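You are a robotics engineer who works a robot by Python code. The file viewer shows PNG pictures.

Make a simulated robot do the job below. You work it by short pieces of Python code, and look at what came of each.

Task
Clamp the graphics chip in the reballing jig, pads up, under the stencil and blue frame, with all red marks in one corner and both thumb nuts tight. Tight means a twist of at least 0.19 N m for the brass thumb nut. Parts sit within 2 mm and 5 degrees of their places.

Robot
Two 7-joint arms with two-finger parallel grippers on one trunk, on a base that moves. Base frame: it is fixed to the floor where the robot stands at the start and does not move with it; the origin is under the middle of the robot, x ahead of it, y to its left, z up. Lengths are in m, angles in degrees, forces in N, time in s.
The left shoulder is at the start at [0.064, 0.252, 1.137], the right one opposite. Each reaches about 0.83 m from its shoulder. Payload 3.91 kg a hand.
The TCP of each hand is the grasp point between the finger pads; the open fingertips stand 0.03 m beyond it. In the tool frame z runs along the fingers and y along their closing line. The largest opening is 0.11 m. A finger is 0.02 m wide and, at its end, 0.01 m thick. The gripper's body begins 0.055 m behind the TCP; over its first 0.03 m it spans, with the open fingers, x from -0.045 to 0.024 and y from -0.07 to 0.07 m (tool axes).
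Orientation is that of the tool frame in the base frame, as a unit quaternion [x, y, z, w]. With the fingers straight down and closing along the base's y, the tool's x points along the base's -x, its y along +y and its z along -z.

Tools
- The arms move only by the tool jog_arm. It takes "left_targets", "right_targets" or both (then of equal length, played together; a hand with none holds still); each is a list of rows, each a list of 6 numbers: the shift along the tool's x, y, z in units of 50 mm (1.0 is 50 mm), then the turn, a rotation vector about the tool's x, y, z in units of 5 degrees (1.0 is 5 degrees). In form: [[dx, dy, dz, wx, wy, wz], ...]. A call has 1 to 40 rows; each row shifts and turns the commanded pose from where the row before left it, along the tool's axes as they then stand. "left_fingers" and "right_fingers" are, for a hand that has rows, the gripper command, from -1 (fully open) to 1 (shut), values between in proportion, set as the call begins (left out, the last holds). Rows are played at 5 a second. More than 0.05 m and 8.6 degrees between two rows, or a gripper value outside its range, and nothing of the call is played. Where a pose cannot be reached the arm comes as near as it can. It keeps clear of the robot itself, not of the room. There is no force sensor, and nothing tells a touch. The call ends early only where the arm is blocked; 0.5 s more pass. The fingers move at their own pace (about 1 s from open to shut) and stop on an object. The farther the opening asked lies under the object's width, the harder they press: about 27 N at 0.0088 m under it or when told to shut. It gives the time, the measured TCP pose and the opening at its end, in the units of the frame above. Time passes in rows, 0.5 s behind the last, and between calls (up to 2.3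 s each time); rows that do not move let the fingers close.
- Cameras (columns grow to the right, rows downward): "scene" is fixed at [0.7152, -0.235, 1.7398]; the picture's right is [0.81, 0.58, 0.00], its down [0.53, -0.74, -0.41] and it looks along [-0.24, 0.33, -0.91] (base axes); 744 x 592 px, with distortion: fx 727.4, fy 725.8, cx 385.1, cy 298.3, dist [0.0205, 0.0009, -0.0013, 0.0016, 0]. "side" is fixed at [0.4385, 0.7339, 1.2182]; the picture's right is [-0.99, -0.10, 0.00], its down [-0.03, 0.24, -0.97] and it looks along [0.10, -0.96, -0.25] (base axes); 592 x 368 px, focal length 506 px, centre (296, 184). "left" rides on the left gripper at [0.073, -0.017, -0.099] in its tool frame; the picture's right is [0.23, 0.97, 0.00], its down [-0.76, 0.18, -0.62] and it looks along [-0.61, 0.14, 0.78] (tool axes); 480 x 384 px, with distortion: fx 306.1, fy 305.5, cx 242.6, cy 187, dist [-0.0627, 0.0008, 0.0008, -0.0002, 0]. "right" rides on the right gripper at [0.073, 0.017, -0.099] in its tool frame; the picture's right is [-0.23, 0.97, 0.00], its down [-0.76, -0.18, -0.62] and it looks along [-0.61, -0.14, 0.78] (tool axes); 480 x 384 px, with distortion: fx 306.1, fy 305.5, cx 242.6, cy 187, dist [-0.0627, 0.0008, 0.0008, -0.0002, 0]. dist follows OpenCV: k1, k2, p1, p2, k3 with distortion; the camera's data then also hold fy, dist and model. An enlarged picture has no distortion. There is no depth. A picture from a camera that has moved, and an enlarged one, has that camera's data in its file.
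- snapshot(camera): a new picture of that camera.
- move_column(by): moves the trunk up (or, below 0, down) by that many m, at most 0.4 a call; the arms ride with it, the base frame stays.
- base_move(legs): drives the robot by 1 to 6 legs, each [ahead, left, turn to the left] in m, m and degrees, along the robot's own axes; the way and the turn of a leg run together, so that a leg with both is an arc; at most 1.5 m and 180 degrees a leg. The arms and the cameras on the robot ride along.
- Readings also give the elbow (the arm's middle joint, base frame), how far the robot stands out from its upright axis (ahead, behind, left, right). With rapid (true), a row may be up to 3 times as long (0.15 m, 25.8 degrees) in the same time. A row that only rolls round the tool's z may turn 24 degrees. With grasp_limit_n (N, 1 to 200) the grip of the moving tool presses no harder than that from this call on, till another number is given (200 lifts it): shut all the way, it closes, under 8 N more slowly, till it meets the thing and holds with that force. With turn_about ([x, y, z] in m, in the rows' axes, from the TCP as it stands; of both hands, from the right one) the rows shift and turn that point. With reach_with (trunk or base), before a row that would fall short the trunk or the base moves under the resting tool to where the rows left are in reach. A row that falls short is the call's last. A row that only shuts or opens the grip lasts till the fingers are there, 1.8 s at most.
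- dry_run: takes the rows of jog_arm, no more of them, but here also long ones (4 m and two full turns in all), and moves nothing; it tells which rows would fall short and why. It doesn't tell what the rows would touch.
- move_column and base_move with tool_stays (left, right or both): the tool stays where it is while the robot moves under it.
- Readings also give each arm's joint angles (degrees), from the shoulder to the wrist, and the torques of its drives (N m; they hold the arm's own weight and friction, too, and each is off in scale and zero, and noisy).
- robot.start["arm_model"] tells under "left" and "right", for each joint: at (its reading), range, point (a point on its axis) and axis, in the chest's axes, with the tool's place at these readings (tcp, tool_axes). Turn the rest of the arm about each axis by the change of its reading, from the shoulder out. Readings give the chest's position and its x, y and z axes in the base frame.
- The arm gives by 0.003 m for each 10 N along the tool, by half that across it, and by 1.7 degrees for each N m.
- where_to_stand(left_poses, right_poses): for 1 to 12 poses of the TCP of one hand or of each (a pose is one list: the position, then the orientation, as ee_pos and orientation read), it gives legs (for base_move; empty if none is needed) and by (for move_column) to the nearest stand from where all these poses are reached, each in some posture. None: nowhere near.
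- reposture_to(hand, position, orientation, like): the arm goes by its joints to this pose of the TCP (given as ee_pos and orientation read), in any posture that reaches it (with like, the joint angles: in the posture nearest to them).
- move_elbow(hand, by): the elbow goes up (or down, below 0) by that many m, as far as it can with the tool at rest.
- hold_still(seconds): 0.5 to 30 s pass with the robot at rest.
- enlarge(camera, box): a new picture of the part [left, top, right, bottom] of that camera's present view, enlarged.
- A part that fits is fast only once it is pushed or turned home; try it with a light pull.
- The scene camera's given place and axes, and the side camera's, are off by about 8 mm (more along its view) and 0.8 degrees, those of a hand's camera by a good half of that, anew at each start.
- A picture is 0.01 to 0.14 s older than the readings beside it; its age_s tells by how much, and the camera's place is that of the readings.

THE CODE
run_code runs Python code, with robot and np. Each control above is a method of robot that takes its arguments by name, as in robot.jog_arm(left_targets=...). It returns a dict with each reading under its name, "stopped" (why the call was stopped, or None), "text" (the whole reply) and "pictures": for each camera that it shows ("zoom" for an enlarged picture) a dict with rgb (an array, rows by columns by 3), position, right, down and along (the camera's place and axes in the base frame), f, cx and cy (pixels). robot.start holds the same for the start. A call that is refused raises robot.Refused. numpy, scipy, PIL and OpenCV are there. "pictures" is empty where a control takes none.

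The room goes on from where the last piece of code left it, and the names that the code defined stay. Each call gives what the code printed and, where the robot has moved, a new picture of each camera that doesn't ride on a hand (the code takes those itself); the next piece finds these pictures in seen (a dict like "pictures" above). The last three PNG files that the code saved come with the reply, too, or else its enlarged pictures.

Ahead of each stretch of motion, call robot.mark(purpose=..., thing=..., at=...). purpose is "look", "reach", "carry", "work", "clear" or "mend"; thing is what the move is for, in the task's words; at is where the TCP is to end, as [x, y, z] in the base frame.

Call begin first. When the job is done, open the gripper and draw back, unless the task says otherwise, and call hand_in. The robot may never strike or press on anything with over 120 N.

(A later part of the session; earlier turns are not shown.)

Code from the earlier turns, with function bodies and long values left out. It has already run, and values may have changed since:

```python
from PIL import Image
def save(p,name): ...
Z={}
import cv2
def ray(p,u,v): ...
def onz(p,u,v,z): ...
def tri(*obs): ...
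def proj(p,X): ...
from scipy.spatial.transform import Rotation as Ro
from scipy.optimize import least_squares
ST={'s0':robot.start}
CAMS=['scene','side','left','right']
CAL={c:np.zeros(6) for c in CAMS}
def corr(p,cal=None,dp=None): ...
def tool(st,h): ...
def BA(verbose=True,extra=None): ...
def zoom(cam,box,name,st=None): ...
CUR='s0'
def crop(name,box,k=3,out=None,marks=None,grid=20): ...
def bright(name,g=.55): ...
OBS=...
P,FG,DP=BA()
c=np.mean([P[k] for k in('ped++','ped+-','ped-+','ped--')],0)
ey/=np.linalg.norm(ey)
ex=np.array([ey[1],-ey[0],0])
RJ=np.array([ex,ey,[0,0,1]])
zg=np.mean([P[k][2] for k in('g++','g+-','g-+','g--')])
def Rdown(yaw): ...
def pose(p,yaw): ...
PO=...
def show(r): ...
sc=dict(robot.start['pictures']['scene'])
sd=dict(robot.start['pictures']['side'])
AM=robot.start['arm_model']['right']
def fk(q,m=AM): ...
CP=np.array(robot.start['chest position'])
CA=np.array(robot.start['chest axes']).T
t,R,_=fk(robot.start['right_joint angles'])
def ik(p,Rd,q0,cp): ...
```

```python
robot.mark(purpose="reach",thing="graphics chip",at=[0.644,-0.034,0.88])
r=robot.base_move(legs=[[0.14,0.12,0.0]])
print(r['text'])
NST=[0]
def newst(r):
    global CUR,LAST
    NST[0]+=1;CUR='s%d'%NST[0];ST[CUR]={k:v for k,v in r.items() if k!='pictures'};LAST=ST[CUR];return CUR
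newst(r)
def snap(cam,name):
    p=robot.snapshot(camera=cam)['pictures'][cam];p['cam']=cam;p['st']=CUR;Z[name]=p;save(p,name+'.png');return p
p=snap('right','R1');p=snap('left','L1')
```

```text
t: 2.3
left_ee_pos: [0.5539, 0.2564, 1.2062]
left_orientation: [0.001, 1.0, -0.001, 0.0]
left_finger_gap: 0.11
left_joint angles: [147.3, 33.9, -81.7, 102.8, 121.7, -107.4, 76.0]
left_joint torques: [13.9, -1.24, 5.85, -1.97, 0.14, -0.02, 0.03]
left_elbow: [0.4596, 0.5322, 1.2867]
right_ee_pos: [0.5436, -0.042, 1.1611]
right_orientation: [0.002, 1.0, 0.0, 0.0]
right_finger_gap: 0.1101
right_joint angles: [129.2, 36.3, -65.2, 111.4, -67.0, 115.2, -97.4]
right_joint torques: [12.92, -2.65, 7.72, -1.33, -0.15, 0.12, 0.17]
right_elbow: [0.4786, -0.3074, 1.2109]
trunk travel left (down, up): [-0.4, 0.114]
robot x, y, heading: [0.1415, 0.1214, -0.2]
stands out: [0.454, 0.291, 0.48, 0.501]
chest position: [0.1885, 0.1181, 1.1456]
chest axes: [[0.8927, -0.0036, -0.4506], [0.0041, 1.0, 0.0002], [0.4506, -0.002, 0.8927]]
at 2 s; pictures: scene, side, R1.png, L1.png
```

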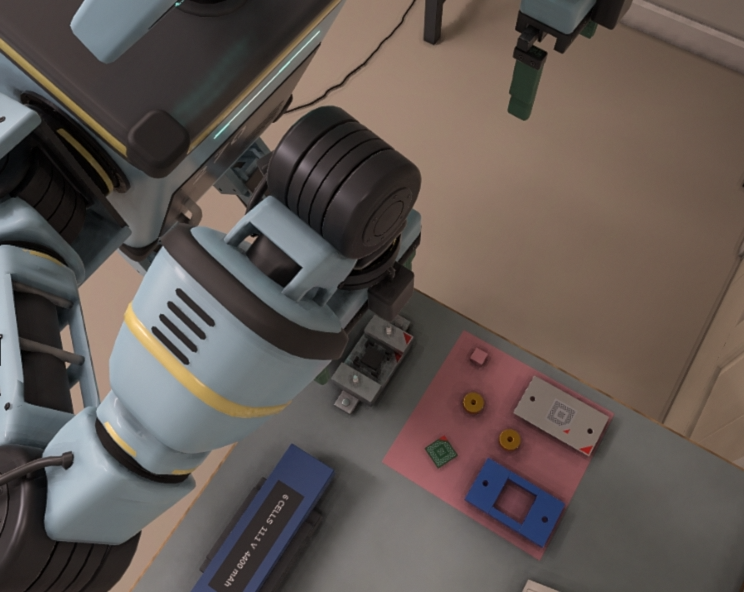

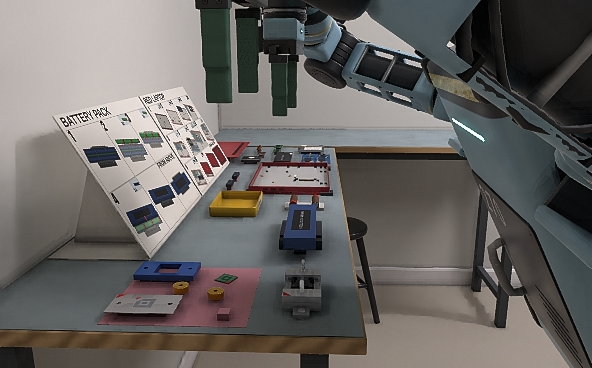

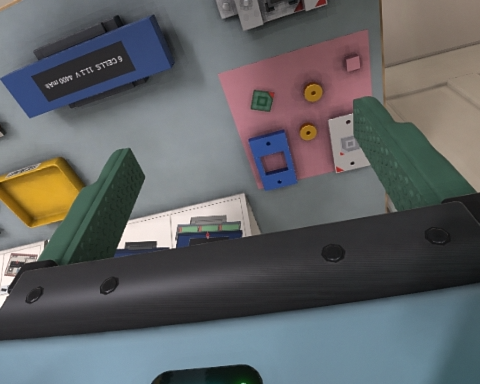

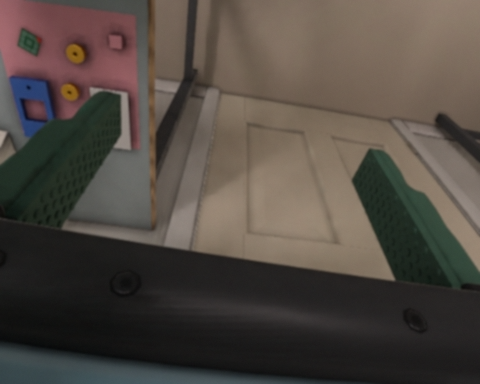

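```python
zoom('right',[240,60,340,140],'R1a')
zoom('right',[245,112,365,198],'R1b')
zoom('right',[205,0,335,60],'R1c')
```

```text
at 2 s; pictures: R1a.png, R1b.png, R1c.png
```

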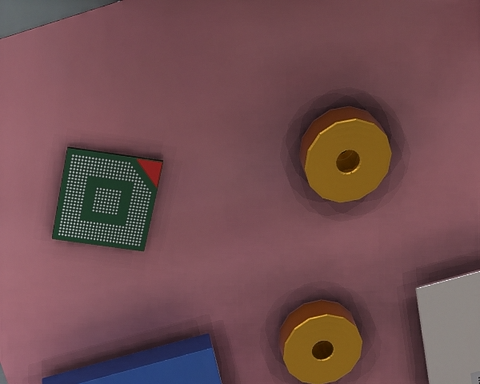

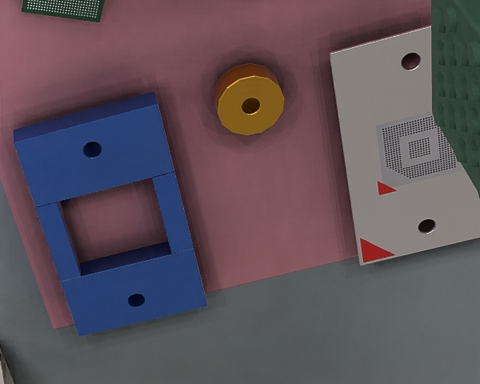

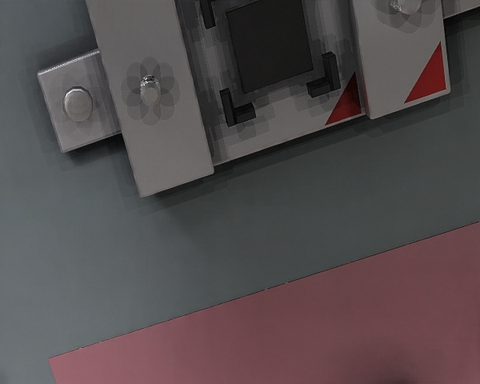

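```python
OBS+=[('R1a','chipred',163,160.5,1),('R1a','chip2',68,148.5,1),('R1a','chip3',52,238,1),('R1a','chip4',144.5,251,1),('R1a','nut1',347.5,161,1),('R1a','nut2',322.5,350,1),
('R1b','nut2',250.5,106,1),('R1b','frh1',92,149.5,1),('R1b','frh2',136,300,1),('R1b','sth1',411,61.5,1),('R1b','sth2',427,226,1),
('R1c','mat2',48.5,358.5,1),('R1c','jigc_4',139,197,1.5),('R1c','jigc_red',449,94,1.5),('R1c','ped+-',241,95,1.5),('R1c','ped++',314,71,1.5)]
import inspect
SIGP,SIGR=.0006,.12
src=None
def BA(verbose=True,extra=None,show=None):
    names=sorted({o[1] for o in OBS if isinstance(o[1],str)})
    sts=sorted({(Z[o[0]]['st'],Z[o[0]]['cam']) for o in OBS if Z[o[0]]['cam'] in('left','right')}|{(Z[o[0]]['st'],o[1][1]) for o in OBS if not isinstance(o[1],str)})
    X0=[]
    for n in names:
        if n in P: X0.append(P[n]);continue
        ob=[(corr(Z[o[0]]),o[2],o[3]) for o in OBS if o[1]==n]
        X0.append(tri(*ob)[0] if len(ob)>1 else onz(*ob[0],0.86))
    x0=np.concatenate([np.concatenate([CAL[c] for c in CAMS]),FG,np.ravel([DP.get(s,np.zeros(6)) for s in sts]),np.ravel(X0)])
    def unpack(x):
        cal={c:x[6*i:6*i+6] for i,c in enumerate(CAMS)};fg=x[24:27]
        dp={s:x[27+6*i:33+6*i] for i,s in enumerate(sts)}
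        Pp={n:x[27+6*len(sts)+3*i:30+6*len(sts)+3*i] for i,n in enumerate(names)}
        return cal,fg,dp,Pp
    def res(x):
        cal,fg,dp,Pp=unpack(x);r=[];C={};T={}
        for pic,n,u,v,s in OBS:
            p=Z[pic]
            if pic not in C: C[pic]=corr(p,cal,dp.get((p['st'],p['cam'])))
            if isinstance(n,str): X=Pp[n]
            else:
                key=(p['st'],n[1])
                if key not in T:
                    t,R,g=tool(*key);d=dp[key];T[key]=(t+d[:3],Ro.from_rotvec(d[3:]).as_matrix()@R,g)
                t,R,g=T[key]
                X=t+R@np.array([n[2]*fg[0],n[3]*(g/2+fg[1]),fg[2]])
            r+=list((proj(C[pic],X)-[u,v])/s)
        for c in CAMS:
            k=1 if c in('scene','side') else .55
            r+=list(cal[c][:3]/(k*np.array([.006,.006,.014])))+list(cal[c][3:]/(k*np.radians(.6)))
        r+=list((fg-[.01,.0005,.03])/[.0005,.0007,.0005])
        for s in sts: r+=list(dp[s][:3]/SIGP)+list(dp[s][3:]/np.radians(SIGR))
        if extra: r+=list(extra(Pp))
        return np.array(r)
    s=least_squares(res,x0,x_scale=0.001,loss='soft_l1',f_scale=2.,max_nfev=15,xtol=1e-6,ftol=1e-5)
    cal,fg,dp,Pp=unpack(s.x);CAL.update(cal)
    cov=np.linalg.pinv(s.jac.T@s.jac);sd_=unpack(np.sqrt(np.diag(cov)))
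    if verbose:
        for c in CAMS: print(c,cal[c][:3]*1e3,np.degrees(cal[c][3:]),'sd',sd_[0][c][:3]*1e3)
        print('finger',fg)
        for k in sts: print(k,dp[k][:3]*1e3,np.degrees(dp[k][3:]))
        for n in names:
            if show is None or any(n.startswith(a) for a in show): print(n,Pp[n],sd_[3][n]*1e3)
        for i,o in enumerate(OBS):
            e=s.fun[2*i:2*i+2]
            if np.abs(e).max()>1.7: print('big',o,e*o[4])
        print('cost',s.cost,len(OBS))
    return Pp,fg,dp
P,FG,DP=BA(show=['chip','mat','ped'])
cc=np.mean([P[k] for k in('chipred','chip2','chip3','chip4')],0);print(cc)
# motion helpers
t,R,g=tool(LAST,'right');CMD=[t.copy(),Rdown(-0.1)]
def rows_for(poses,start=None):
    p0,R0=start or CMD;rows=[]
    for p,R in poses:
        rows.append([float(a) for a in np.r_[R0.T@(p-p0)/0.05,np.degrees(Ro.from_matrix(R0.T@R).as_rotvec())/5]]);p0,R0=p,R
    return rows
def yaw_of(R): return np.degrees(np.arctan2(-R[0,1],R[1,1]))
def path(pts,dyaw=0,Rend=None,vmax=.035,wmax=7.5,yawspan=(0,1),n=None,rc=.03,ease=.3):
    # flowing path through pts (corners rounded), yaw turned on the way
    W=[CMD[0]]+[np.array(p,float) for p in pts];dense=[W[0]]
    for i in range(1,len(W)-1):
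        a,b,c=W[i-1],W[i],W[i+1];r=min(rc,.5*np.linalg.norm(b-a),.5*np.linalg.norm(c-b))
        s=b+(a-b)/np.linalg.norm(a-b)*r;e=b+(c-b)/np.linalg.norm(c-b)*r
        dense+=[(1-u)**2*s+2*u*(1-u)*b+u*u*e for u in np.linspace(0,1,9)]
    dense=np.array(dense+[W[-1]]);L=np.r_[0,np.cumsum(np.linalg.norm(np.diff(dense,axis=0),axis=1))]+np.arange(len(dense))*1e-9
    rest=np.zeros(3)
    if Rend is not None: rest=Ro.from_matrix(Rend@(Ro.from_euler('z',dyaw,degrees=True).as_matrix()@CMD[1]).T).as_rotvec()
    def make(n):
        u=(np.arange(n)+.5)/n;w=np.minimum(1,np.minimum(u,1-u)/ease+.15);s=np.cumsum(w)/w.sum();out=[]
        for a in s:
            p=np.array([np.interp(a*L[-1],L,dense[:,k]) for k in range(3)]);f=np.clip((a-yawspan[0])/(yawspan[1]-yawspan[0]),0,1)
            out.append((p,Ro.from_rotvec(rest*f).as_matrix()@Ro.from_euler('z',dyaw*f,degrees=True).as_matrix()@CMD[1]))
        return out
    if n: return make(n)
    for n in range(1,80):
        o=make(n);rw=np.array(rows_for(o))
        if np.linalg.norm(rw[:,:3],axis=1).max()*.05<=vmax and np.linalg.norm(rw[:,3:],axis=1).max()*5<=wmax: return o
def gapcmd(g): return float(np.clip(1-2*g/0.11,-1,1))
LOG=[]
def play(poses,fingers=None,**kw):
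    rows=rows_for(poses);a=dict(right_targets=rows,**kw)
    if fingers is not None: a['right_fingers']=fingers
    r=robot.jog_arm(**a);CMD[0],CMD[1]=poses[-1][0].copy(),poses[-1][1].copy();newst(r)
    t,R,g=tool(r,'right');LOG.append((CUR,CMD[0].copy(),CMD[1].copy()))
    print(CUR,'t',r['t'],'rows',len(rows),'stopped',r['stopped'],'pos',t,'err mm',(t-CMD[0])*1e3,'rot',np.degrees(Ro.from_matrix(R@CMD[1].T).as_rotvec()).round(2),'yaw %.1f'%yaw_of(R),'gap',g)
    print('  q',r['right_joint angles'],'tq',r['right_joint torques'],'chest',r['chest position'])
    if r['stopped']: print(r['text'])
    return r
def dry(poses): print(robot.dry_run(right_targets=rows_for(poses))['text'])
pp=path([[cc[0],cc[1],0.97],[cc[0],cc[1],0.925]],dyaw=-22,yawspan=(0,.85),rc=.05)
print(len(pp));dry(pp)
```

```text
scene [-0.4297 -4.1757 22.0778] [ 0.3191 -0.4573  0.3102] sd [2.882  2.7902 2.1972]
side [-6.4785  0.751   4.0136] [-0.3316 -0.0507  0.1832] sd [2.7318 3.5805 3.4584]
left [-1.3557 -0.345   9.3056] [ 0.179  -0.0993  0.0159] sd [1.993  2.0555 1.5494]
right [-0.0512  0.4148 -5.5034] [-0.0244  0.1079  0.4029] sd [0.5427 0.7121 0.8579]
finger [0.0099 0.0007 0.03  ]
('s0', 'left') [ 0.0499  0.0269 -0.0182] [-0.0106  0.0195 -0.0064]
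('s0', 'right') [ 0.0372 -0.2647 -0.1187] [-0.0288 -0.0013  0.0152]
('s1', 'right') [-0.1128  0.196   0.1597] [ 0.0395 -0.0146  0.0058]
chip2 [ 0.6254 -0.0422  0.8508] [1.394  1.0704 2.2376]
chip3 [ 0.6518 -0.0529  0.8506] [1.4607 1.0959 2.2523]
chip4 [ 0.6626 -0.0262  0.8504] [1.4914 1.1159 2.2535]
chipred [ 0.6361 -0.0155  0.8505] [1.4278 1.0977 2.2413]
mat1 [0.5806 0.1139 0.8489] [1.3902 1.3517 2.2377]
mat2 [ 0.5928 -0.0849  0.8479] [1.3327 1.0675 2.2514]
ped++ [0.5218 0.0214 0.8698] [1.1767 1.0513 2.1163]
ped+- [ 0.5232 -0.0001  0.8696] [1.1681 1.009  2.0836]
ped-+ [0.5003 0.02   0.8698] [1.159  1.0531 2.0976]
ped-- [ 0.5016 -0.0014  0.8697] [1.1465 1.0044 2.0828]
big ('R1c', 'ped+-', 241, 95, 1.5) [ 2.573  -0.8188]
cost 22.07439130328305 103
[ 0.644  -0.0342  0.8506]
10
every row is in reach
at 2 s; pictures: scene, side
```

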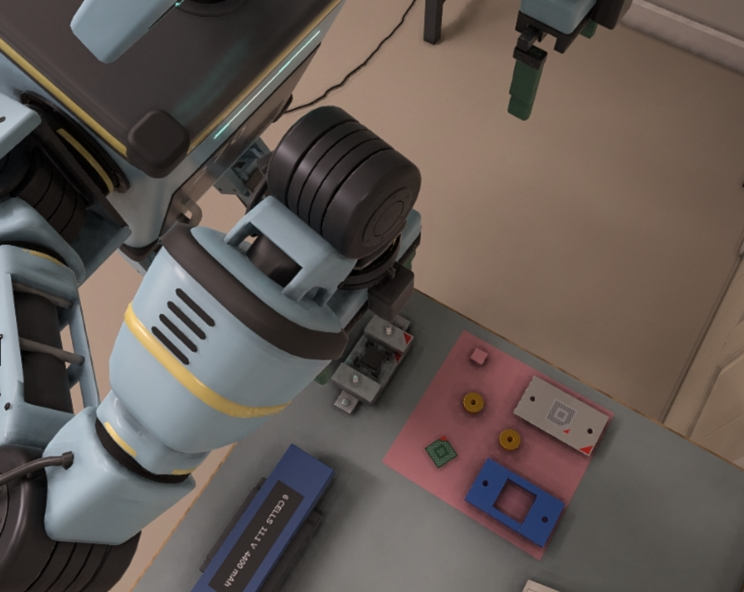

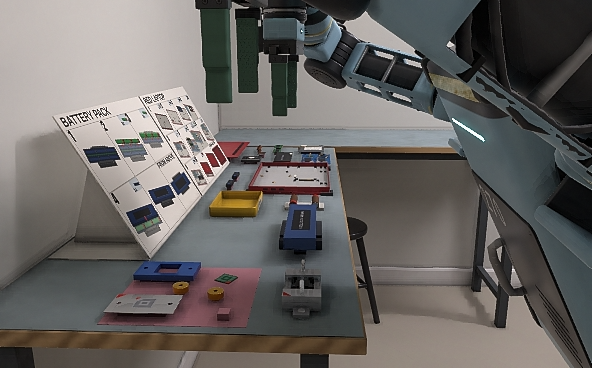

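```python
robot.mark(purpose="reach",thing="graphics chip",at=[0.644,-0.034,0.879])
pp=path([[cc[0],cc[1],0.96],[cc[0],cc[1],0.90]],dyaw=-21.9,yawspan=(0,.85),rc=.05)
r=play(pp,gapcmd(0.042))
snap('right','R2')
u=proj(corr(Z['R2']),cc);print(u)
zoom('right',[u[0]-90,u[1]-50,u[0]+90,u[1]+94],'R2a')
u=proj(corr(Z['sd0']),cc)
zoom('side',[u[0]-49,u[1]-42,u[0]+49,u[1]+19],'S2a')
```

```text
s2 t 5.0 rows 11 stopped None pos [ 0.6456 -0.0344  0.8987] err mm [ 1.6137 -0.2156 -1.3   ] rot [-0.25 -0.07  0.1 ] yaw -21.9 gap 0.042
  q [113.7, 35.3, -93.2, 101.6, -93.9, 85.7, -91.7] tq [15.19, -1.03, 9.13, 1.31, -0.25, 0.04, 0.18] chest [0.1898, 0.1191, 1.1422]
[240.3236 126.3749]
at 5 s; pictures: scene, side, R2.png, R2a.png, S2a.png
```

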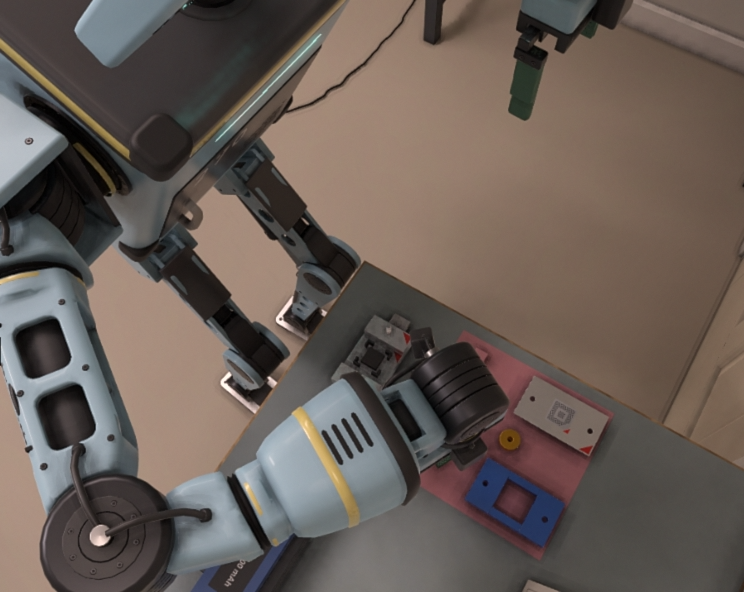

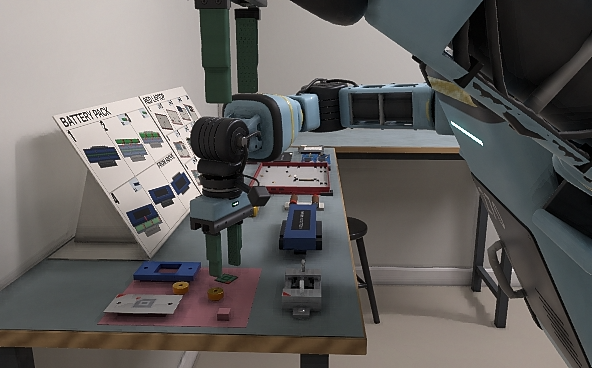

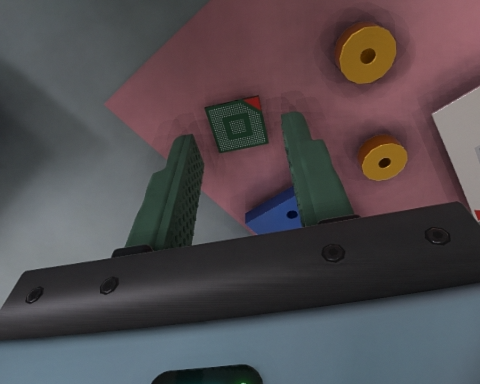

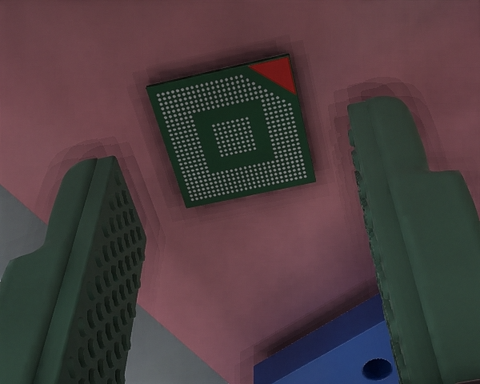

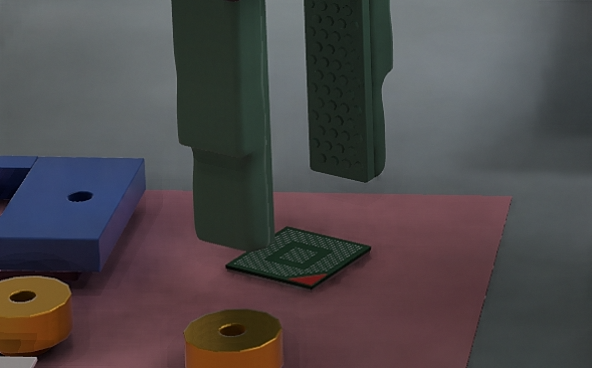

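```python
zoom('right',[197,92,277,156],'R2b')
zoom('right',[150,125,230,189],'R2c')
zoom('right',[255,100,335,164],'R2d')
crop('R2b',[0,0,480,384],2);bright('R2c');bright('R2d');bright('S2a')
crop('R2cB',[120,30,360,300],3);crop('S2aB',[180,140,400,300],4)
```

```text
at 5 s; pictures: R2b_c.png, R2cB_c.png, S2aB_c.png
```

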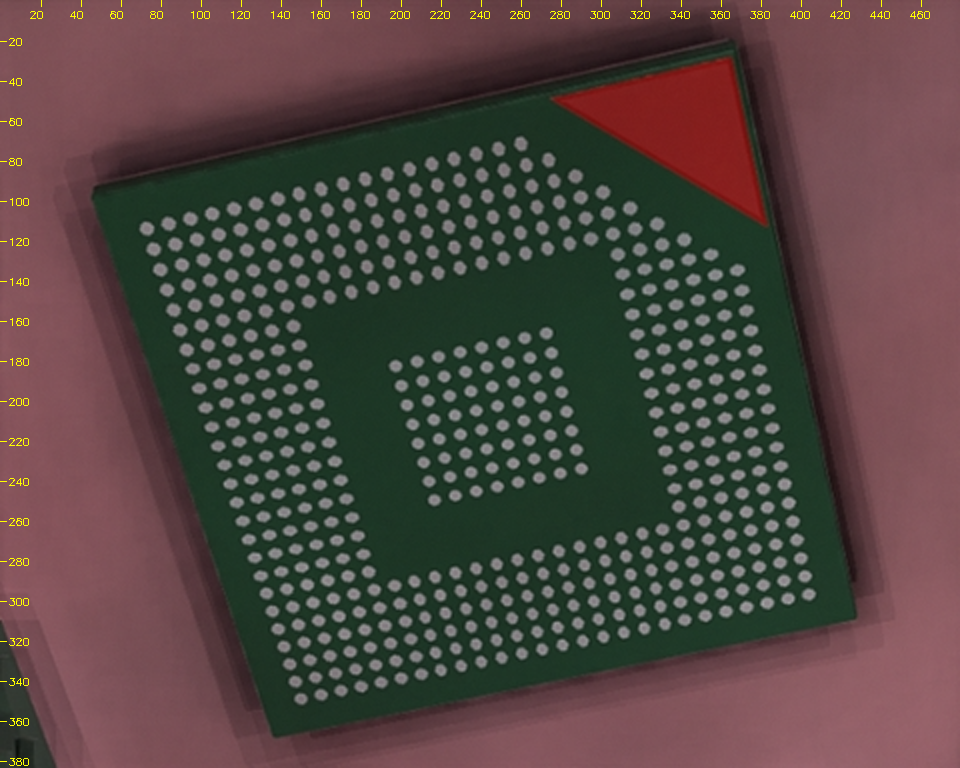

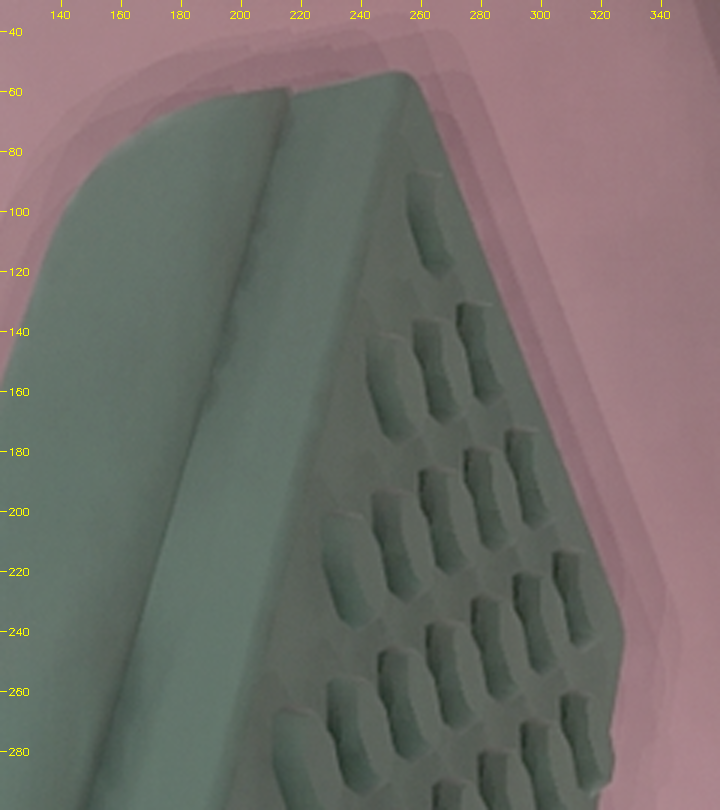

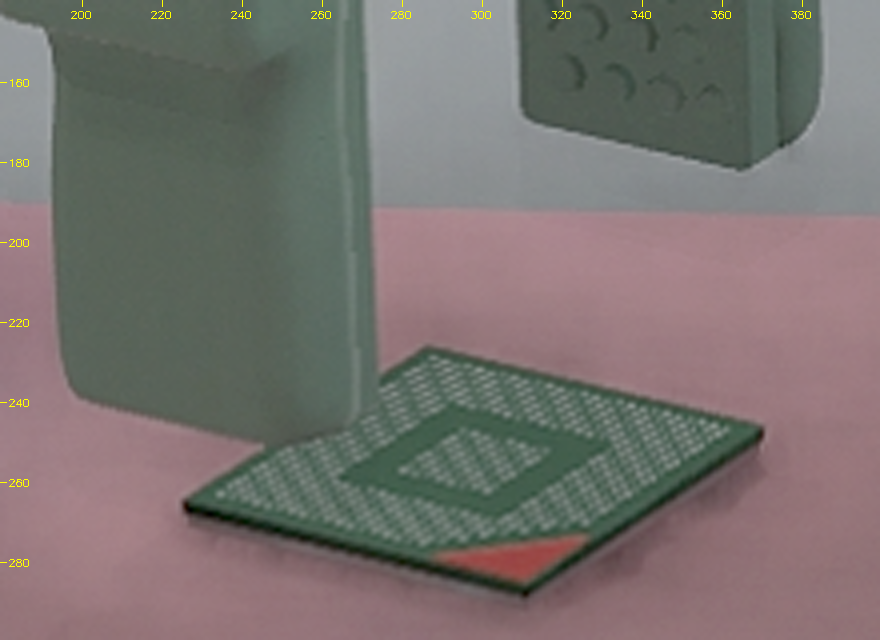

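```python
from scipy.ndimage import map_coordinates,gaussian_filter
def _img(name,s=.7):
    a=np.asarray(Z[name]['rgb']).astype(float);return gaussian_filter(a,(s,s,0))
def _edge(a,pt,nrm,w):
    s=np.arange(-w,w+.01,.25);xy=pt[None]+s[:,None]*nrm[None]
    pr=np.stack([map_coordinates(a[...,k],[xy[:,1],xy[:,0]],order=1,mode='nearest') for k in range(3)],1)
    g=np.linalg.norm(pr[4:]-pr[:-4],axis=1);ss=s[2:-2];i=g.argmax();m=(abs(ss-ss[i])<=1.01)
    return pt+nrm*np.sum(ss[m]*g[m]**3)/max(np.sum(g[m]**3),1e-9),g[i]
def fitline(name,p,q,w=4,rng=(.12,.88)):
    a=_img(name);p=np.array(p,float);q=np.array(q,float);d=(q-p)/np.linalg.norm(q-p);n=np.array([-d[1],d[0]])
    E=np.array([_edge(a,p+(q-p)*t,n,w)[0] for t in np.linspace(*rng,40)],np.float32)
    vx,vy,x0,y0=cv2.fitLine(E,cv2.DIST_HUBER,0.3,.001,.001).ravel();return np.array([x0,y0],float),np.array([vx,vy],float)
def isect(a,b):
    t=np.linalg.solve(np.array([a[1],-b[1]]).T,b[0]-a[0]);return a[0]+a[1]*t[0]
def fitpoly(name,pts,w=4):
    L=[fitline(name,pts[i],pts[(i+1)%len(pts)],w) for i in range(len(pts))]
    return np.array([isect(L[i-1],L[i]) for i in range(len(pts))])
def fitell(name,c,rx,ry=None,w=4,ang=0):
    a=_img(name);ry=ry or rx;c=np.array(c,float)
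    for it in range(3):
        A=np.radians(ang);M=np.array([[np.cos(A),-np.sin(A)],[np.sin(A),np.cos(A)]]);E=[]
        for t in np.linspace(0,2*np.pi,60,endpoint=False):
            n=M@np.array([np.cos(t)/rx,np.sin(t)/ry]);n/=np.linalg.norm(n)
            E.append(_edge(a,c+M@np.array([rx*np.cos(t),ry*np.sin(t)]),n,w if it==0 else min(w,2.5))[0])
        (cx,cy),(A1,A2),ang=cv2.fitEllipse(np.array(E,np.float32));c=np.array([cx,cy]);rx,ry=A1/2,A2/2
    return c,rx,ry,ang
def zat(cam,X,name,half=(40,32),base=None):
    b=corr(Z[base]);u=proj(b,X);H,W=Z[base]['rgb'].shape[:2]
    l=np.clip(u[0]-half[0],0,W-2*half[0]);t=np.clip(u[1]-half[1],0,H-2*half[1])
    return zoom(cam,[l,t,l+2*half[0],t+2*half[1]],name)
def sheet(items,out,k=2,sz=70):
    # items: (pic,u,v)
    tiles=[]
    for pic,u,v in items:
        a=np.asarray(Z[pic]['rgb']).astype(np.uint8);M=np.array([[k,0,sz*k-k*u],[0,k,sz*k-k*v]],float)
        im=cv2.warpAffine(a,M,(2*sz*k,2*sz*k),flags=cv2.INTER_CUBIC);im=np.ascontiguousarray(((im/255.)**.7*255).astype(np.uint8))
        cv2.drawMarker(im,(sz*k,sz*k),(0,255,255),cv2.MARKER_CROSS,13,1);cv2.putText(im,'%s %.1f %.1f'%(pic,u,v),(4,14),0,.42,(255,255,0),1);tiles.append(im)
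    n=min(4,len(tiles))
    while len(tiles)%n: tiles.append(tiles[0]*0)
    Image.fromarray(np.vstack([np.hstack(tiles[i:i+n]) for i in range(0,len(tiles),n)])).save(out)
it=[]
for n in('nut1','nut2','frh1','mat2'):
    zat('right',P[n],'R2'+n,base='R2');u=proj(corr(Z['R2'+n]),P[n]);it.append(('R2'+n,*u))
sheet(it,'chk.png');crop('R2dB',[100,20,340,300],3)
```

```text
at 5 s; pictures: R2mat2.png, chk.png, R2dB_c.png
```

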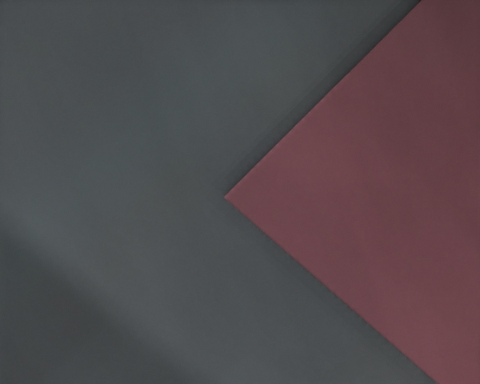

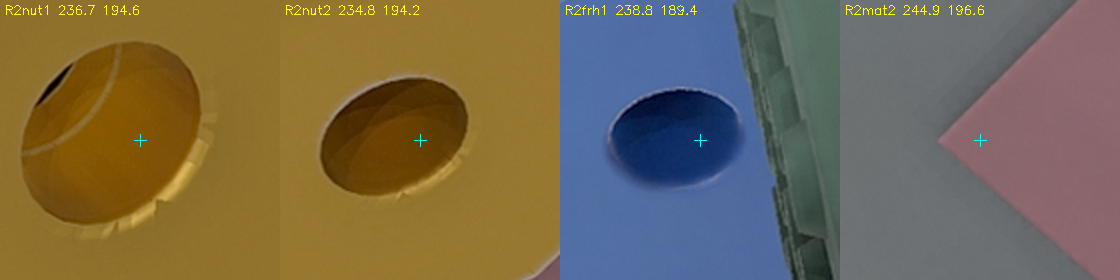

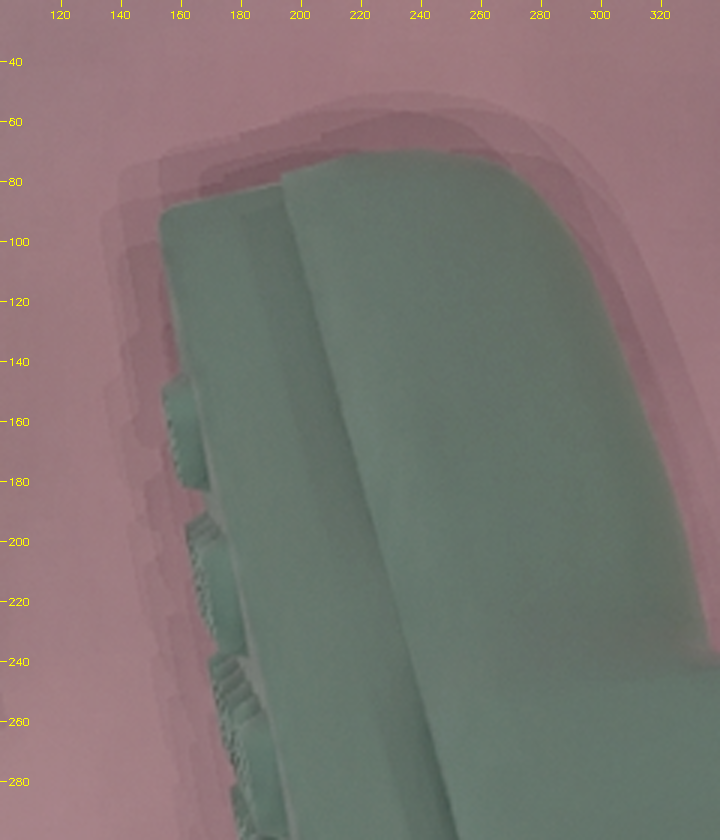

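```python
for n,c,rx,ry,ang in[('nut1',(223,191),49,41,-45),('nut2',(221.5,192),38,28,-20),('frh1',(226,188),33,24,-8)]:
    e=fitell('R2'+n,c,rx,ry,ang=ang);print(n,e);OBS.append(('R2'+n,n,*e[0],1.5))
OBS+=[('R2mat2','mat2',223.5,197,1.5),('R2b','chipred',367.5,26,1.5),('R2b','chip2',46,99,1.5),('R2b','chip3',136.5,368.5,1),('R2b','chip4',428,308.5,1),
('S2a','chipred',311,285.5,.7),('S2a','chip2',370.5,245.5,.7),('S2a','chip3',286.5,225.5,.7),('S2a','chip4',225.5,264,.7),
('R2c',('F','right',1,-1),255.5,52,2),('R2c',('F','right',-1,-1),328,241,3),('R2d',('F','right',1,1),152,89.5,2),
('S2a',('F','right',-1,-1),310,169,1),('S2a',('F','right',1,-1),366,183,1),('S2a',('F','right',1,1),274.5,243,1.5)]
def level(Pp):
    r=[]
    for grp in(['chipred','chip2','chip3','chip4'],['ped++','ped+-','ped-+','ped--'],['g++','g+-','g-+','g--'],['jigc_red','jigc_2','jigc_3','jigc_4'],['mat1','mat2'],['nut1','nut2'],['frh1','frh2'],['sth1','sth2'],['studL','studR']):
        z=np.array([Pp[k][2] for k in grp]);r+=list((z-z.mean())/.0001)
    return r
P,FG,DP=BA(extra=level,show=['chip','mat','ped','nut','g','jig','stud'])
def truetool(st):
    t,R,g=tool(st,'right');d=DP[(st,'right')];return t+d[:3],Ro.from_rotvec(d[3:]).as_matrix()@R,g
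cc=np.mean([P[k] for k in('chipred','chip2','chip3','chip4')],0);t,R,g=truetool('s2')
print(cc,t,'chip in tool',R.T@(cc-t)*1e3,yaw_of(R),R[:,2])
for a,b in[('chipred','chip2'),('chip2','chip3'),('chip3','chip4'),('chip4','chipred')]:
    d=P[b]-P[a];print(np.linalg.norm(d),np.degrees(np.arctan2(d[1],d[0])))
```

```text
nut1 (array([221.8415, 190.8484]), 38.96220016479492, 50.87796401977539, 42.829734802246094)
nut2 (array([221.5376, 192.2882]), 26.478675842285156, 38.960514068603516, 64.4194564819336)
frh1 (array([226.5461, 188.513 ]), 24.066402435302734, 33.50223159790039, 80.92830657958984)
scene [ 2.216  -5.2232 21.4356] [ 0.2229 -0.666   0.2657] sd [2.5901 2.3085 1.613 ]
side [-6.1685  0.9891  5.5184] [-0.1409 -0.1356 -0.0522] sd [2.6204 2.0931 1.9469]
left [-2.6203  0.4905  9.1179] [ 0.2462 -0.1234 -0.1801] sd [1.8796 1.9949 1.5108]
right [ 0.8056  2.0096 -6.1022] [-0.1111 -0.0065  0.114 ] sd [0.3553 0.5624 0.6099]
finger [0.01   0.0009 0.03  ]
('s0', 'left') [0.0559 0.1714 0.1095] [-0.029   0.0253  0.0135]
('s0', 'right') [ 0.0865 -0.4644 -0.0467] [-0.0081 -0.0267 -0.0004]
('s1', 'right') [-0.3685  0.1231  0.057 ] [0.0161 0.0573 0.0045]
('s2', 'right') [ 0.1716  0.0841 -0.0986] [ 0.0337 -0.0802 -0.031 ]
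chip2 [ 0.6256 -0.0433  0.8531] [0.6026 0.5494 0.8125]
chip3 [ 0.6521 -0.0539  0.8531] [0.6301 0.5648 0.8133]
chip4 [ 0.6628 -0.0272  0.8531] [0.6402 0.5536 0.8134]
chipred [ 0.6363 -0.0167  0.8531] [0.6138 0.5418 0.8122]
g++ [0.5286 0.0273 0.8743] [0.5891 0.5994 0.8351]
g+- [ 0.5304 -0.0072  0.8743] [0.5798 0.5909 0.8379]
g-+ [0.4933 0.0249 0.8743] [0.5872 0.6258 0.8383]
g-- [ 0.4955 -0.0103  0.8743] [0.568  0.5941 0.8379]
jigc_2 [0.4803 0.056  0.874 ] [0.6602 0.7138 0.8571]
jigc_3 [ 0.487  -0.0427  0.874 ] [0.6044 0.642  0.856 ]
jigc_4 [ 0.5439 -0.0392  0.874 ] [0.5923 0.6005 0.8555]
jigc_red [0.5377 0.0597 0.874 ] [0.6388 0.6381 0.855 ]
mat1 [0.5806 0.1123 0.8507] [0.7477 0.73   0.8701]
mat2 [ 0.5931 -0.0862  0.8507] [0.6096 0.6263 0.8685]
nut1 [0.6438 0.0351 0.8648] [0.636  0.5582 0.856 ]
nut2 [0.7034 0.0217 0.8648] [0.7214 0.5961 0.8563]
ped++ [0.5222 0.02   0.8721] [0.5891 0.605  0.8391]
ped+- [ 0.5236 -0.0015  0.8721] [0.5697 0.5785 0.8357]
ped-+ [0.5006 0.0185 0.8721] [0.5969 0.6261 0.8394]
ped-- [ 0.502  -0.0028  0.8721] [0.5709 0.5968 0.8372]
studL [0.5092 0.0464 0.8937] [0.7196 0.7411 0.9846]
studR [ 0.5144 -0.0293  0.8937] [0.7178 0.7547 0.9861]
big ('RfA', ('F', 'right', 1, 1), 107, 123, 2) [ -3.1642 -18.4244]
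big ('RfA', ('F', 'right', -1, 1), 108, 338, 4) [ -3.2472 -18.1182]
big ('RfB', ('F', 'right', 1, -1), 274, 79, 2) [ -7.0434 -24.272 ]
big ('RfB', ('F', 'right', -1, -1), 365, 255, 3) [ -2.0513 -21.1823]
big ('R1c', 'ped+-', 241, 95, 1.5) [ 2.6413 -0.7672]
big ('R2c', ('F', 'right', 1, -1), 255.5, 52, 2) [2.17   6.4175]
big ('R2c', ('F', 'right', -1, -1), 328, 241, 3) [ 3.1137 10.2634]
big ('R2d', ('F', 'right', 1, 1), 152, 89.5, 2) [1.8915 6.8358]
big ('S2a', ('F', 'right', -1, -1), 310, 169, 1) [-2.9104 -0.0121]
cost 102.04923628242013 121
[ 0.6442 -0.0353  0.8531] [ 0.6458 -0.0343  0.8986] chip in tool [ 1.2806 -1.3775 45.5374] -21.93236272002296 [ 0.0026 -0.0037 -1.    ]
0.02870120088853174 -111.74563833489093
0.028562706039359998 -21.836290120863385
0.028745102255167177 68.31330873111612
0.028533094167427237 158.25176338233373
at 5 s; pictures: none, as the robot has not moved
```

```python
for n in('RfA','R1','R1a','R2','R2a','R2b','R2c','R2d','R2mat2'):
    p=Z[n];t,R,g=tool(p['st'],'right');print(n,R.T@(p['position']-t),R.T@p['along'],R.T@p['right'],p['f'],p['cx'],p['cy'],p['age_s'])
r=robot.snapshot(camera='right');print(r['text']);print(r.keys())
```

```text
RfA [ 0.0726  0.0175 -0.0994] [-0.6083 -0.1408  0.781 ] [-0.2245  0.9745  0.0008] 1735.4 -527.8 628.8 0.043
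R1 [ 0.0726  0.018  -0.0987] [-0.6067 -0.1419  0.7822] [-0.2274  0.9738  0.0001] 306.1 242.6 187.0 0.013
R1a [ 0.0726  0.018  -0.0987] [-0.6067 -0.1419  0.7822] [-0.2274  0.9738  0.0001] 1424.4 15.0 603.6 0.013
R2 [ 0.0742  0.0176 -0.0979] [-0.6067 -0.1425  0.7822] [-0.2283  0.9735  0.0003] 306.1 242.6 187.0 0.042
R2a [ 0.0742  0.0176 -0.0979] [-0.6067 -0.1425  0.7822] [-0.2283  0.9735  0.0003] 804.1 246.9 296.5 0.042
R2b [ 0.0742  0.0176 -0.0979] [-0.6067 -0.1425  0.7822] [-0.2283  0.9735  0.0003] 1810.9 273.3 568.0 0.042
R2c [ 0.0742  0.0176 -0.0979] [-0.6067 -0.1425  0.7822] [-0.2283  0.9735  0.0003] 1817.9 554.8 372.1 0.042
R2d [ 0.0742  0.0176 -0.0979] [-0.6067 -0.1425  0.7822] [-0.2283  0.9735  0.0003] 1803.4 -72.2 519.8 0.042
R2mat2 [ 0.0742  0.0176 -0.0979] [-0.6067 -0.1425  0.7822] [-0.2283  0.9735  0.0003] 1729.9 1024.5 674.1 0.042
taken
dict_keys(['stopped', 'text', 'taken', 'pictures'])
at 5 s; pictures: none, as the robot has not moved
```

```python
def _mount(s):
    al=np.array([-.607,-.142*s,.782]);al/=np.linalg.norm(al);rt=np.array([-.2278*s,.9737,0]);rt-=al*(al@rt);rt/=np.linalg.norm(rt)
    return np.array([.073,.0173*s,-.099]),np.array([rt,np.cross(al,rt),al]).T
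MOUNT={'right':_mount(1),'left':_mount(-1)}
_tool0=tool;_TC={}
def rawtool(r,h): return np.array(r[h+'_ee_pos']),Ro.from_quat(r[h+'_orientation']).as_matrix(),r[h+'_finger_gap']
def tool(st,h):
    if not isinstance(st,str): return rawtool(st,h)
    if (st,h) in _TC: return _TC[st,h]
    t,R,g=rawtool(ST[st],h)
    ps=[p for p in Z.values() if p.get('st')==st and p.get('cam')==h]
    if not ps: return t,R,g
    p=ps[0];Rc=np.array([p['right'],p['down'],p['along']]).T;R2=Ro.from_matrix(Rc@MOUNT[h][1].T)
    Rm=Ro.from_quat([Ro.from_matrix(R).as_quat(),R2.as_quat()]).mean().as_matrix()
    t2=p['position']-Rm@MOUNT[h][0]
    _TC[st,h]=((t+t2)/2,Rm,g);return _TC[st,h]
def corr(p,cal=None,dp=None):
    cam=p['cam'];c=(cal or CAL)[cam]
    if cam in MOUNT:
        t,R,g=tool(p['st'],cam)
        if dp is None: dp=DP.get((p['st'],cam))
        if dp is not None: t=t+dp[:3];R=Ro.from_rotvec(dp[3:]).as_matrix()@R
        pos=t+R@MOUNT[cam][0];R=R@MOUNT[cam][1]
    else:
        R=np.array([p['right'],p['down'],p['along']]).T;U,_,Vt=np.linalg.svd(R);R=U@Vt;pos=np.array(p['position'])
    pos=pos+R@c[:3];R=R@Ro.from_rotvec(c[3:]).as_matrix()
    q={k:v for k,v in p.items() if k!='rgb'};q.update(position=pos,right=R[:,0],down=R[:,1],along=R[:,2]);return q
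SIGP,SIGR=.0005,.1
P,FG,DP=BA(extra=level,show=['chip','mat','ped','nut','g','jig','stud'])
cc=np.mean([P[k] for k in('chipred','chip2','chip3','chip4')],0);t,R,g=truetool('s2')
print(cc,t,'chip in tool',R.T@(cc-t)*1e3,yaw_of(R),R[:,2],'cmd',CMD[0])
for a,b in[('chipred','chip2'),('chip2','chip3'),('chip3','chip4'),('chip4','chipred')]:
    d=P[b]-P[a];print(np.linalg.norm(d),np.degrees(np.arctan2(d[1],d[0])))
```

```text
scene [-0.0407 -5.1779 22.7078] [ 0.2142 -0.516   0.2689] sd [2.2348 2.0411 1.4821]
side [-6.7343  1.322   5.9671] [-0.1796 -0.0689  0.0714] sd [2.2835 2.0765 1.7996]
left [-2.922  -0.7611  9.9556] [ 0.2813 -0.1755 -0.0932] sd [1.8703 1.9835 1.486 ]
right [ 0.6782  0.8427 -5.6146] [-0.1531  0.0555  0.2259] sd [0.3184 0.4744 0.5642]
finger [0.0098 0.0008 0.03  ]
('s0', 'left') [0.0881 0.2903 0.1177] [-0.0174  0.0163  0.0048]
('s0', 'right') [ 0.1641 -0.5578 -0.0025] [-0.0236 -0.0556  0.0045]
('s1', 'right') [-0.2188  0.0622  0.0437] [-0.0019  0.0405  0.0108]
('s2', 'right') [-0.054   0.116  -0.1417] [ 0.0158 -0.0188 -0.032 ]
chip2 [ 0.6255 -0.0432  0.8525] [0.4924 0.4687 0.7509]
chip3 [ 0.652  -0.0539  0.8525] [0.5136 0.4814 0.7517]
chip4 [ 0.6627 -0.0272  0.8525] [0.5213 0.4712 0.7518]
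chipred [ 0.6362 -0.0166  0.8525] [0.5    0.4634 0.7506]
g++ [0.5286 0.0275 0.8736] [0.4872 0.517  0.781 ]
g+- [ 0.5304 -0.007   0.8736] [0.4904 0.5135 0.784 ]
g-+ [0.4933 0.0252 0.8735] [0.488  0.5309 0.7842]
g-- [ 0.4954 -0.0101  0.8735] [0.4782 0.504  0.7841]
jigc_2 [0.4803 0.0562 0.8732] [0.561  0.6209 0.8042]
jigc_3 [ 0.4869 -0.0425  0.8732] [0.5252 0.5569 0.8031]
jigc_4 [ 0.5438 -0.039   0.8732] [0.5073 0.5297 0.8027]
jigc_red [0.5377 0.0598 0.8733] [0.5294 0.5573 0.8021]
mat1 [0.5807 0.1125 0.8502] [0.6156 0.6518 0.8129]
mat2 [ 0.593  -0.086   0.8502] [0.5055 0.5371 0.8115]
nut1 [0.6437 0.0351 0.8644] [0.5128 0.4805 0.7968]
nut2 [0.7033 0.0217 0.8644] [0.5974 0.5061 0.7968]
ped++ [0.5221 0.0202 0.8713] [0.4905 0.5203 0.7847]
ped+- [ 0.5235 -0.0013  0.8713] [0.4744 0.4958 0.7811]
ped-+ [0.5006 0.0188 0.8713] [0.5012 0.5353 0.785 ]
ped-- [ 0.502  -0.0026  0.8713] [0.4781 0.5074 0.7827]
studL [0.5092 0.0465 0.893 ] [0.6356 0.6726 0.9434]
studR [ 0.5143 -0.0291  0.893 ] [0.6549 0.6984 0.9449]
big ('R1c', 'ped+-', 241, 95, 1.5) [ 2.7124 -0.84  ]
cost 31.118326968608656 121
[ 0.6441 -0.0352  0.8525] [ 0.645  -0.0339  0.898 ] chip in tool [ 0.521  -1.3585 45.4581] -21.949751512445577 [ 0.0014 -0.0041 -1.    ] cmd [ 0.644  -0.0342  0.9   ]
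0.028691942509839485 -111.82102198953778
0.028569120551610875 -21.876115299467557
0.028737057997933985 68.24381505287151
0.02853660226927889 158.21437697170046
at 5 s; pictures: none, as the robot has not moved
```

```python
def goal(p_true,yaw_true,st=None):
    # commanded pose that should bring the true tool to this pose, by the present offset
    t,R,g=truetool(st or CUR)
    return CMD[0]+(np.array(p_true)-t),Rdown(yaw_true)@R.T@CMD[1]
pg,Rg=goal([cc[0],cc[1],cc[2]-.0015+.03],-21.8)
print(pg-CMD[0])
r=play(path([pg],Rend=Rg,n=4))
snap('right','R3')
zat('right',cc,'R3a',half=(60,48),base='R3')
zat('side',cc+[0,0,.005],'S3a',half=(49,30.5),base='sd0');bright('S3a');crop('S3aB',[180,100,420,260],4)
```

```text
[-0.0009 -0.0013 -0.017 ]
s3 t 6.1 rows 4 stopped None pos [ 0.6441 -0.0361  0.8837] err mm [ 1.0428 -0.6648  0.6546] rot [-0.06  0.24 -0.18] yaw -22.0 gap 0.042
  q [112.1, 35.7, -93.7, 101.4, -95.1, 84.2, -92.1] tq [15.27, -1.08, 9.13, 1.65, -0.22, 0.1, 0.21] chest [0.1898, 0.119, 1.1422]
at 6 s; pictures: scene, side, R3a.png, S3a.png, S3aB_c.png
```

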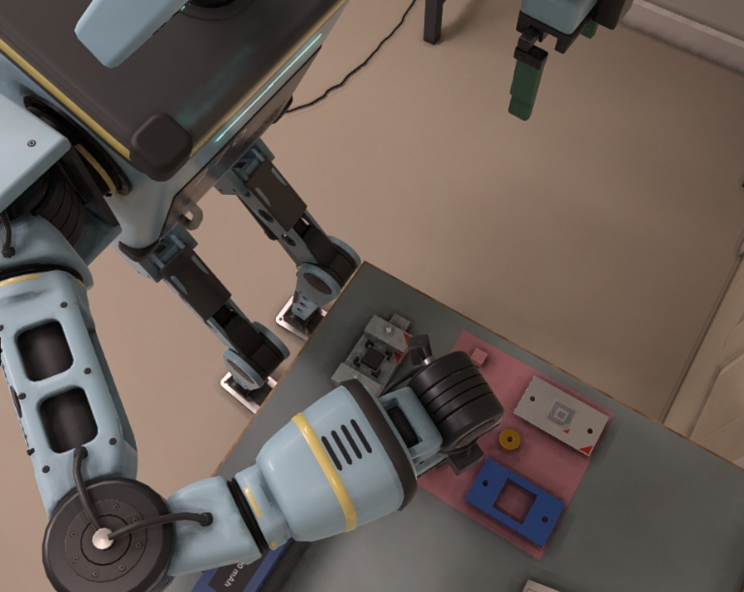

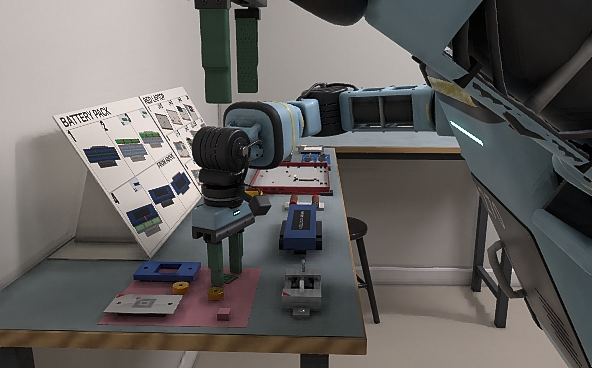

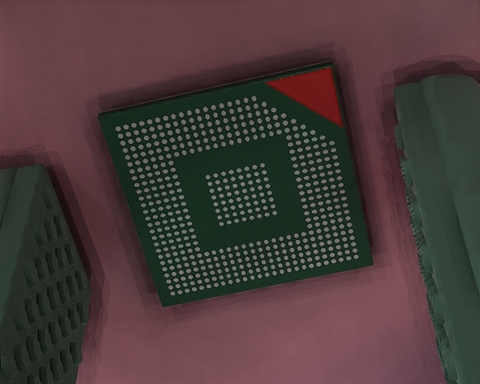

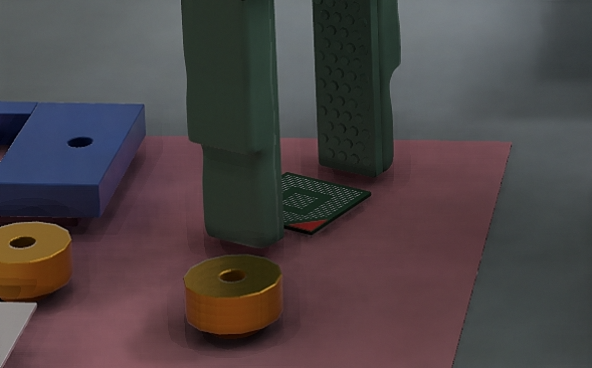

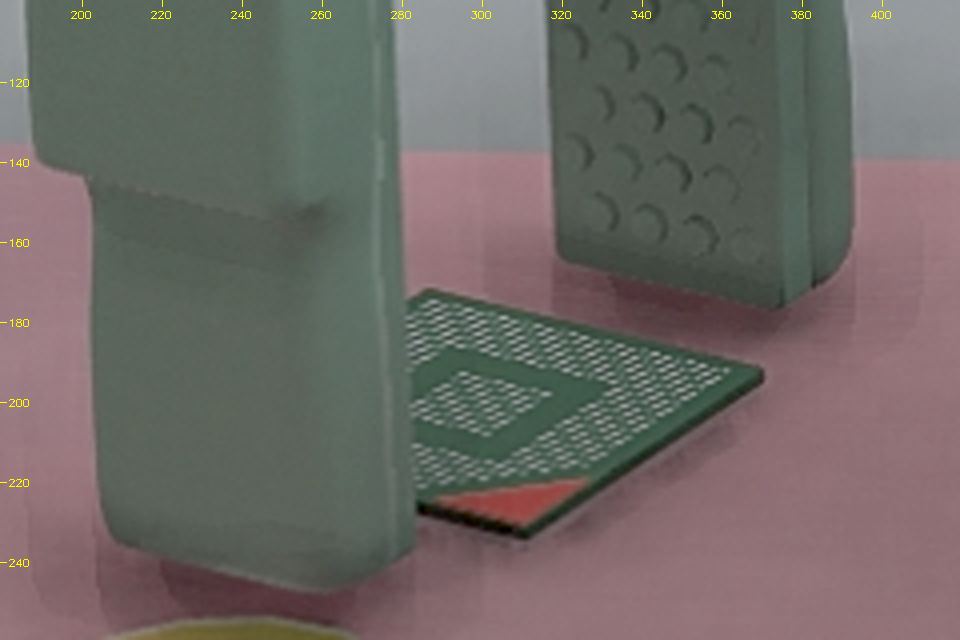

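```python
def dots(name):
    a=np.asarray(Z[name]['rgb']).astype(np.float32);g=cv2.GaussianBlur(a.min(2),(0,0),.8)
    th=g-cv2.morphologyEx(g,cv2.MORPH_OPEN,np.ones((11,11),np.uint8));m=(th>.45*np.percentile(th,99.3)).astype(np.uint8)
    n,lab,stt,cen=cv2.connectedComponentsWithStats(m,connectivity=4)
    return cen[1:][(stt[1:,4]>=5)&(stt[1:,4]<70)]
from scipy.spatial import cKDTree
D2=dots('R2b');cp=corr(Z['R2b']);W=np.array([onz(cp,u,v,cc[2]) for u,v in D2])
Rc=Ro.from_euler('z',-21.8,degrees=True).as_matrix();Wl=(W-cc)@Rc;k=(abs(Wl[:,:2])<.0128).all(1);CH=Wl[k,:2];print(len(CH),CH.min(0),CH.max(0))
CHC={n:((P[n]-cc)@Rc)[:2] for n in('chipred','chip2','chip3','chip4')};print(CHC)
def chipfit(name,rough):
    H=cv2.findHomography(np.array([CHC[n] for n in rough]),np.array(list(rough.values()),float))[0];D=dots(name);T=cKDTree(D)
    for thr in(3,2,1.2):
        q=cv2.perspectiveTransform(CH[None],H)[0];d,i=T.query(q);m=d<thr
        H=cv2.findHomography(CH[m],D[i[m]])[0]
    print('dots',m.sum(),'rms',np.sqrt((d[m]**2).mean()))
    return {n:cv2.perspectiveTransform(np.array([[c]]),H)[0,0] for n,c in CHC.items()}
f=chipfit('R3a',dict(chipred=(333,65),chip2=(98,117),chip3=(163,307),chip4=(373,264)));print(f)
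OBS+=[('R3a',n,*u,.5) for n,u in f.items()]
OBS+=[('S3a','chip2',370.5,191.5,.7),('S3a','chip3',286.5,171.5,.7),('S3a','chipred',311,231.5,.7),('S3a',('F','right',-1,-1),318.5,163.5,.8),('S3a',('F','right',1,-1),374.5,177,.8),('S3a',('F','right',1,1),283.5,236.5,1.2)]
P,FG,DP=BA(extra=level,show=['chip','mat'])
cc=np.mean([P[k] for k in('chipred','chip2','chip3','chip4')],0);t,R,g=truetool('s3')
print(cc,t,'chip in tool',R.T@(cc-t)*1e3,yaw_of(R),R[:,2],'cmd',CMD[0]);print(truetool('s2')[0])
```

```text
508 [-0.0124 -0.0125] [0.0125 0.0124]
{'chipred': array([-0.0143,  0.0144]), 'chip2': array([-0.0143, -0.0143]), 'chip3': array([ 0.0143, -0.0144]), 'chip4': array([0.0143, 0.0144])}
dots 508 rms 0.17867726134721496
{'chipred': array([331.9169,  65.5163]), 'chip2': array([ 98.0433, 118.0525]), 'chip3': array([162.4486, 306.723 ]), 'chip4': array([372.8659, 264.3583])}
scene [-0.1131 -5.4075 22.7244] [ 0.1975 -0.5106  0.2652] sd [2.1797 1.9739 1.4309]
side [-7.0045  1.2056  5.9474] [-0.1806 -0.0554  0.056 ] sd [2.1596 1.9705 1.6748]
left [-3.041  -0.7182  9.9896] [ 0.2809 -0.1682 -0.096 ] sd [1.8587 1.9756 1.4833]
right [ 0.6664  0.8157 -5.4591] [-0.1567  0.0599  0.2256] sd [0.294  0.4489 0.5407]
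finger [0.0098 0.0008 0.03  ]
('s0', 'left') [0.0928 0.2786 0.1114] [-0.0169  0.0165  0.0055]
('s0', 'right') [ 0.1807 -0.5447  0.0151] [-0.0205 -0.0591  0.0031]
('s1', 'right') [-0.2387  0.0525  0.0897] [-0.0026  0.0371  0.0118]
('s2', 'right') [-0.0579  0.1423 -0.0036] [ 0.0098 -0.0235 -0.0309]
('s3', 'right') [ 0.0016 -0.0151 -0.1989] [ 0.0013  0.0066 -0.0021]
chip2 [ 0.6255 -0.0432  0.8526] [0.3598 0.3522 0.6377]
chip3 [ 0.6521 -0.0539  0.8526] [0.3756 0.3655 0.6389]
chip4 [ 0.6627 -0.0272  0.8526] [0.3837 0.3561 0.641 ]
chipred [ 0.6362 -0.0166  0.8526] [0.3639 0.347  0.6377]
mat1 [0.5808 0.1124 0.8502] [0.5248 0.5612 0.7125]
mat2 [ 0.5931 -0.086   0.8502] [0.3893 0.4413 0.711 ]
big ('R1c', 'ped+-', 241, 95, 1.5) [ 2.6881 -0.9084]
cost 32.33328236375545 131
[ 0.6441 -0.0352  0.8526] [ 0.6437 -0.0361  0.8826] chip in tool [-0.3012  0.9773 30.0458] -21.983489022930673 [-0.0052  0.003  -1.    ] cmd [ 0.6431 -0.0354  0.883 ]
[ 0.645  -0.0339  0.8981]
at 6 s; pictures: none, as the robot has not moved
```

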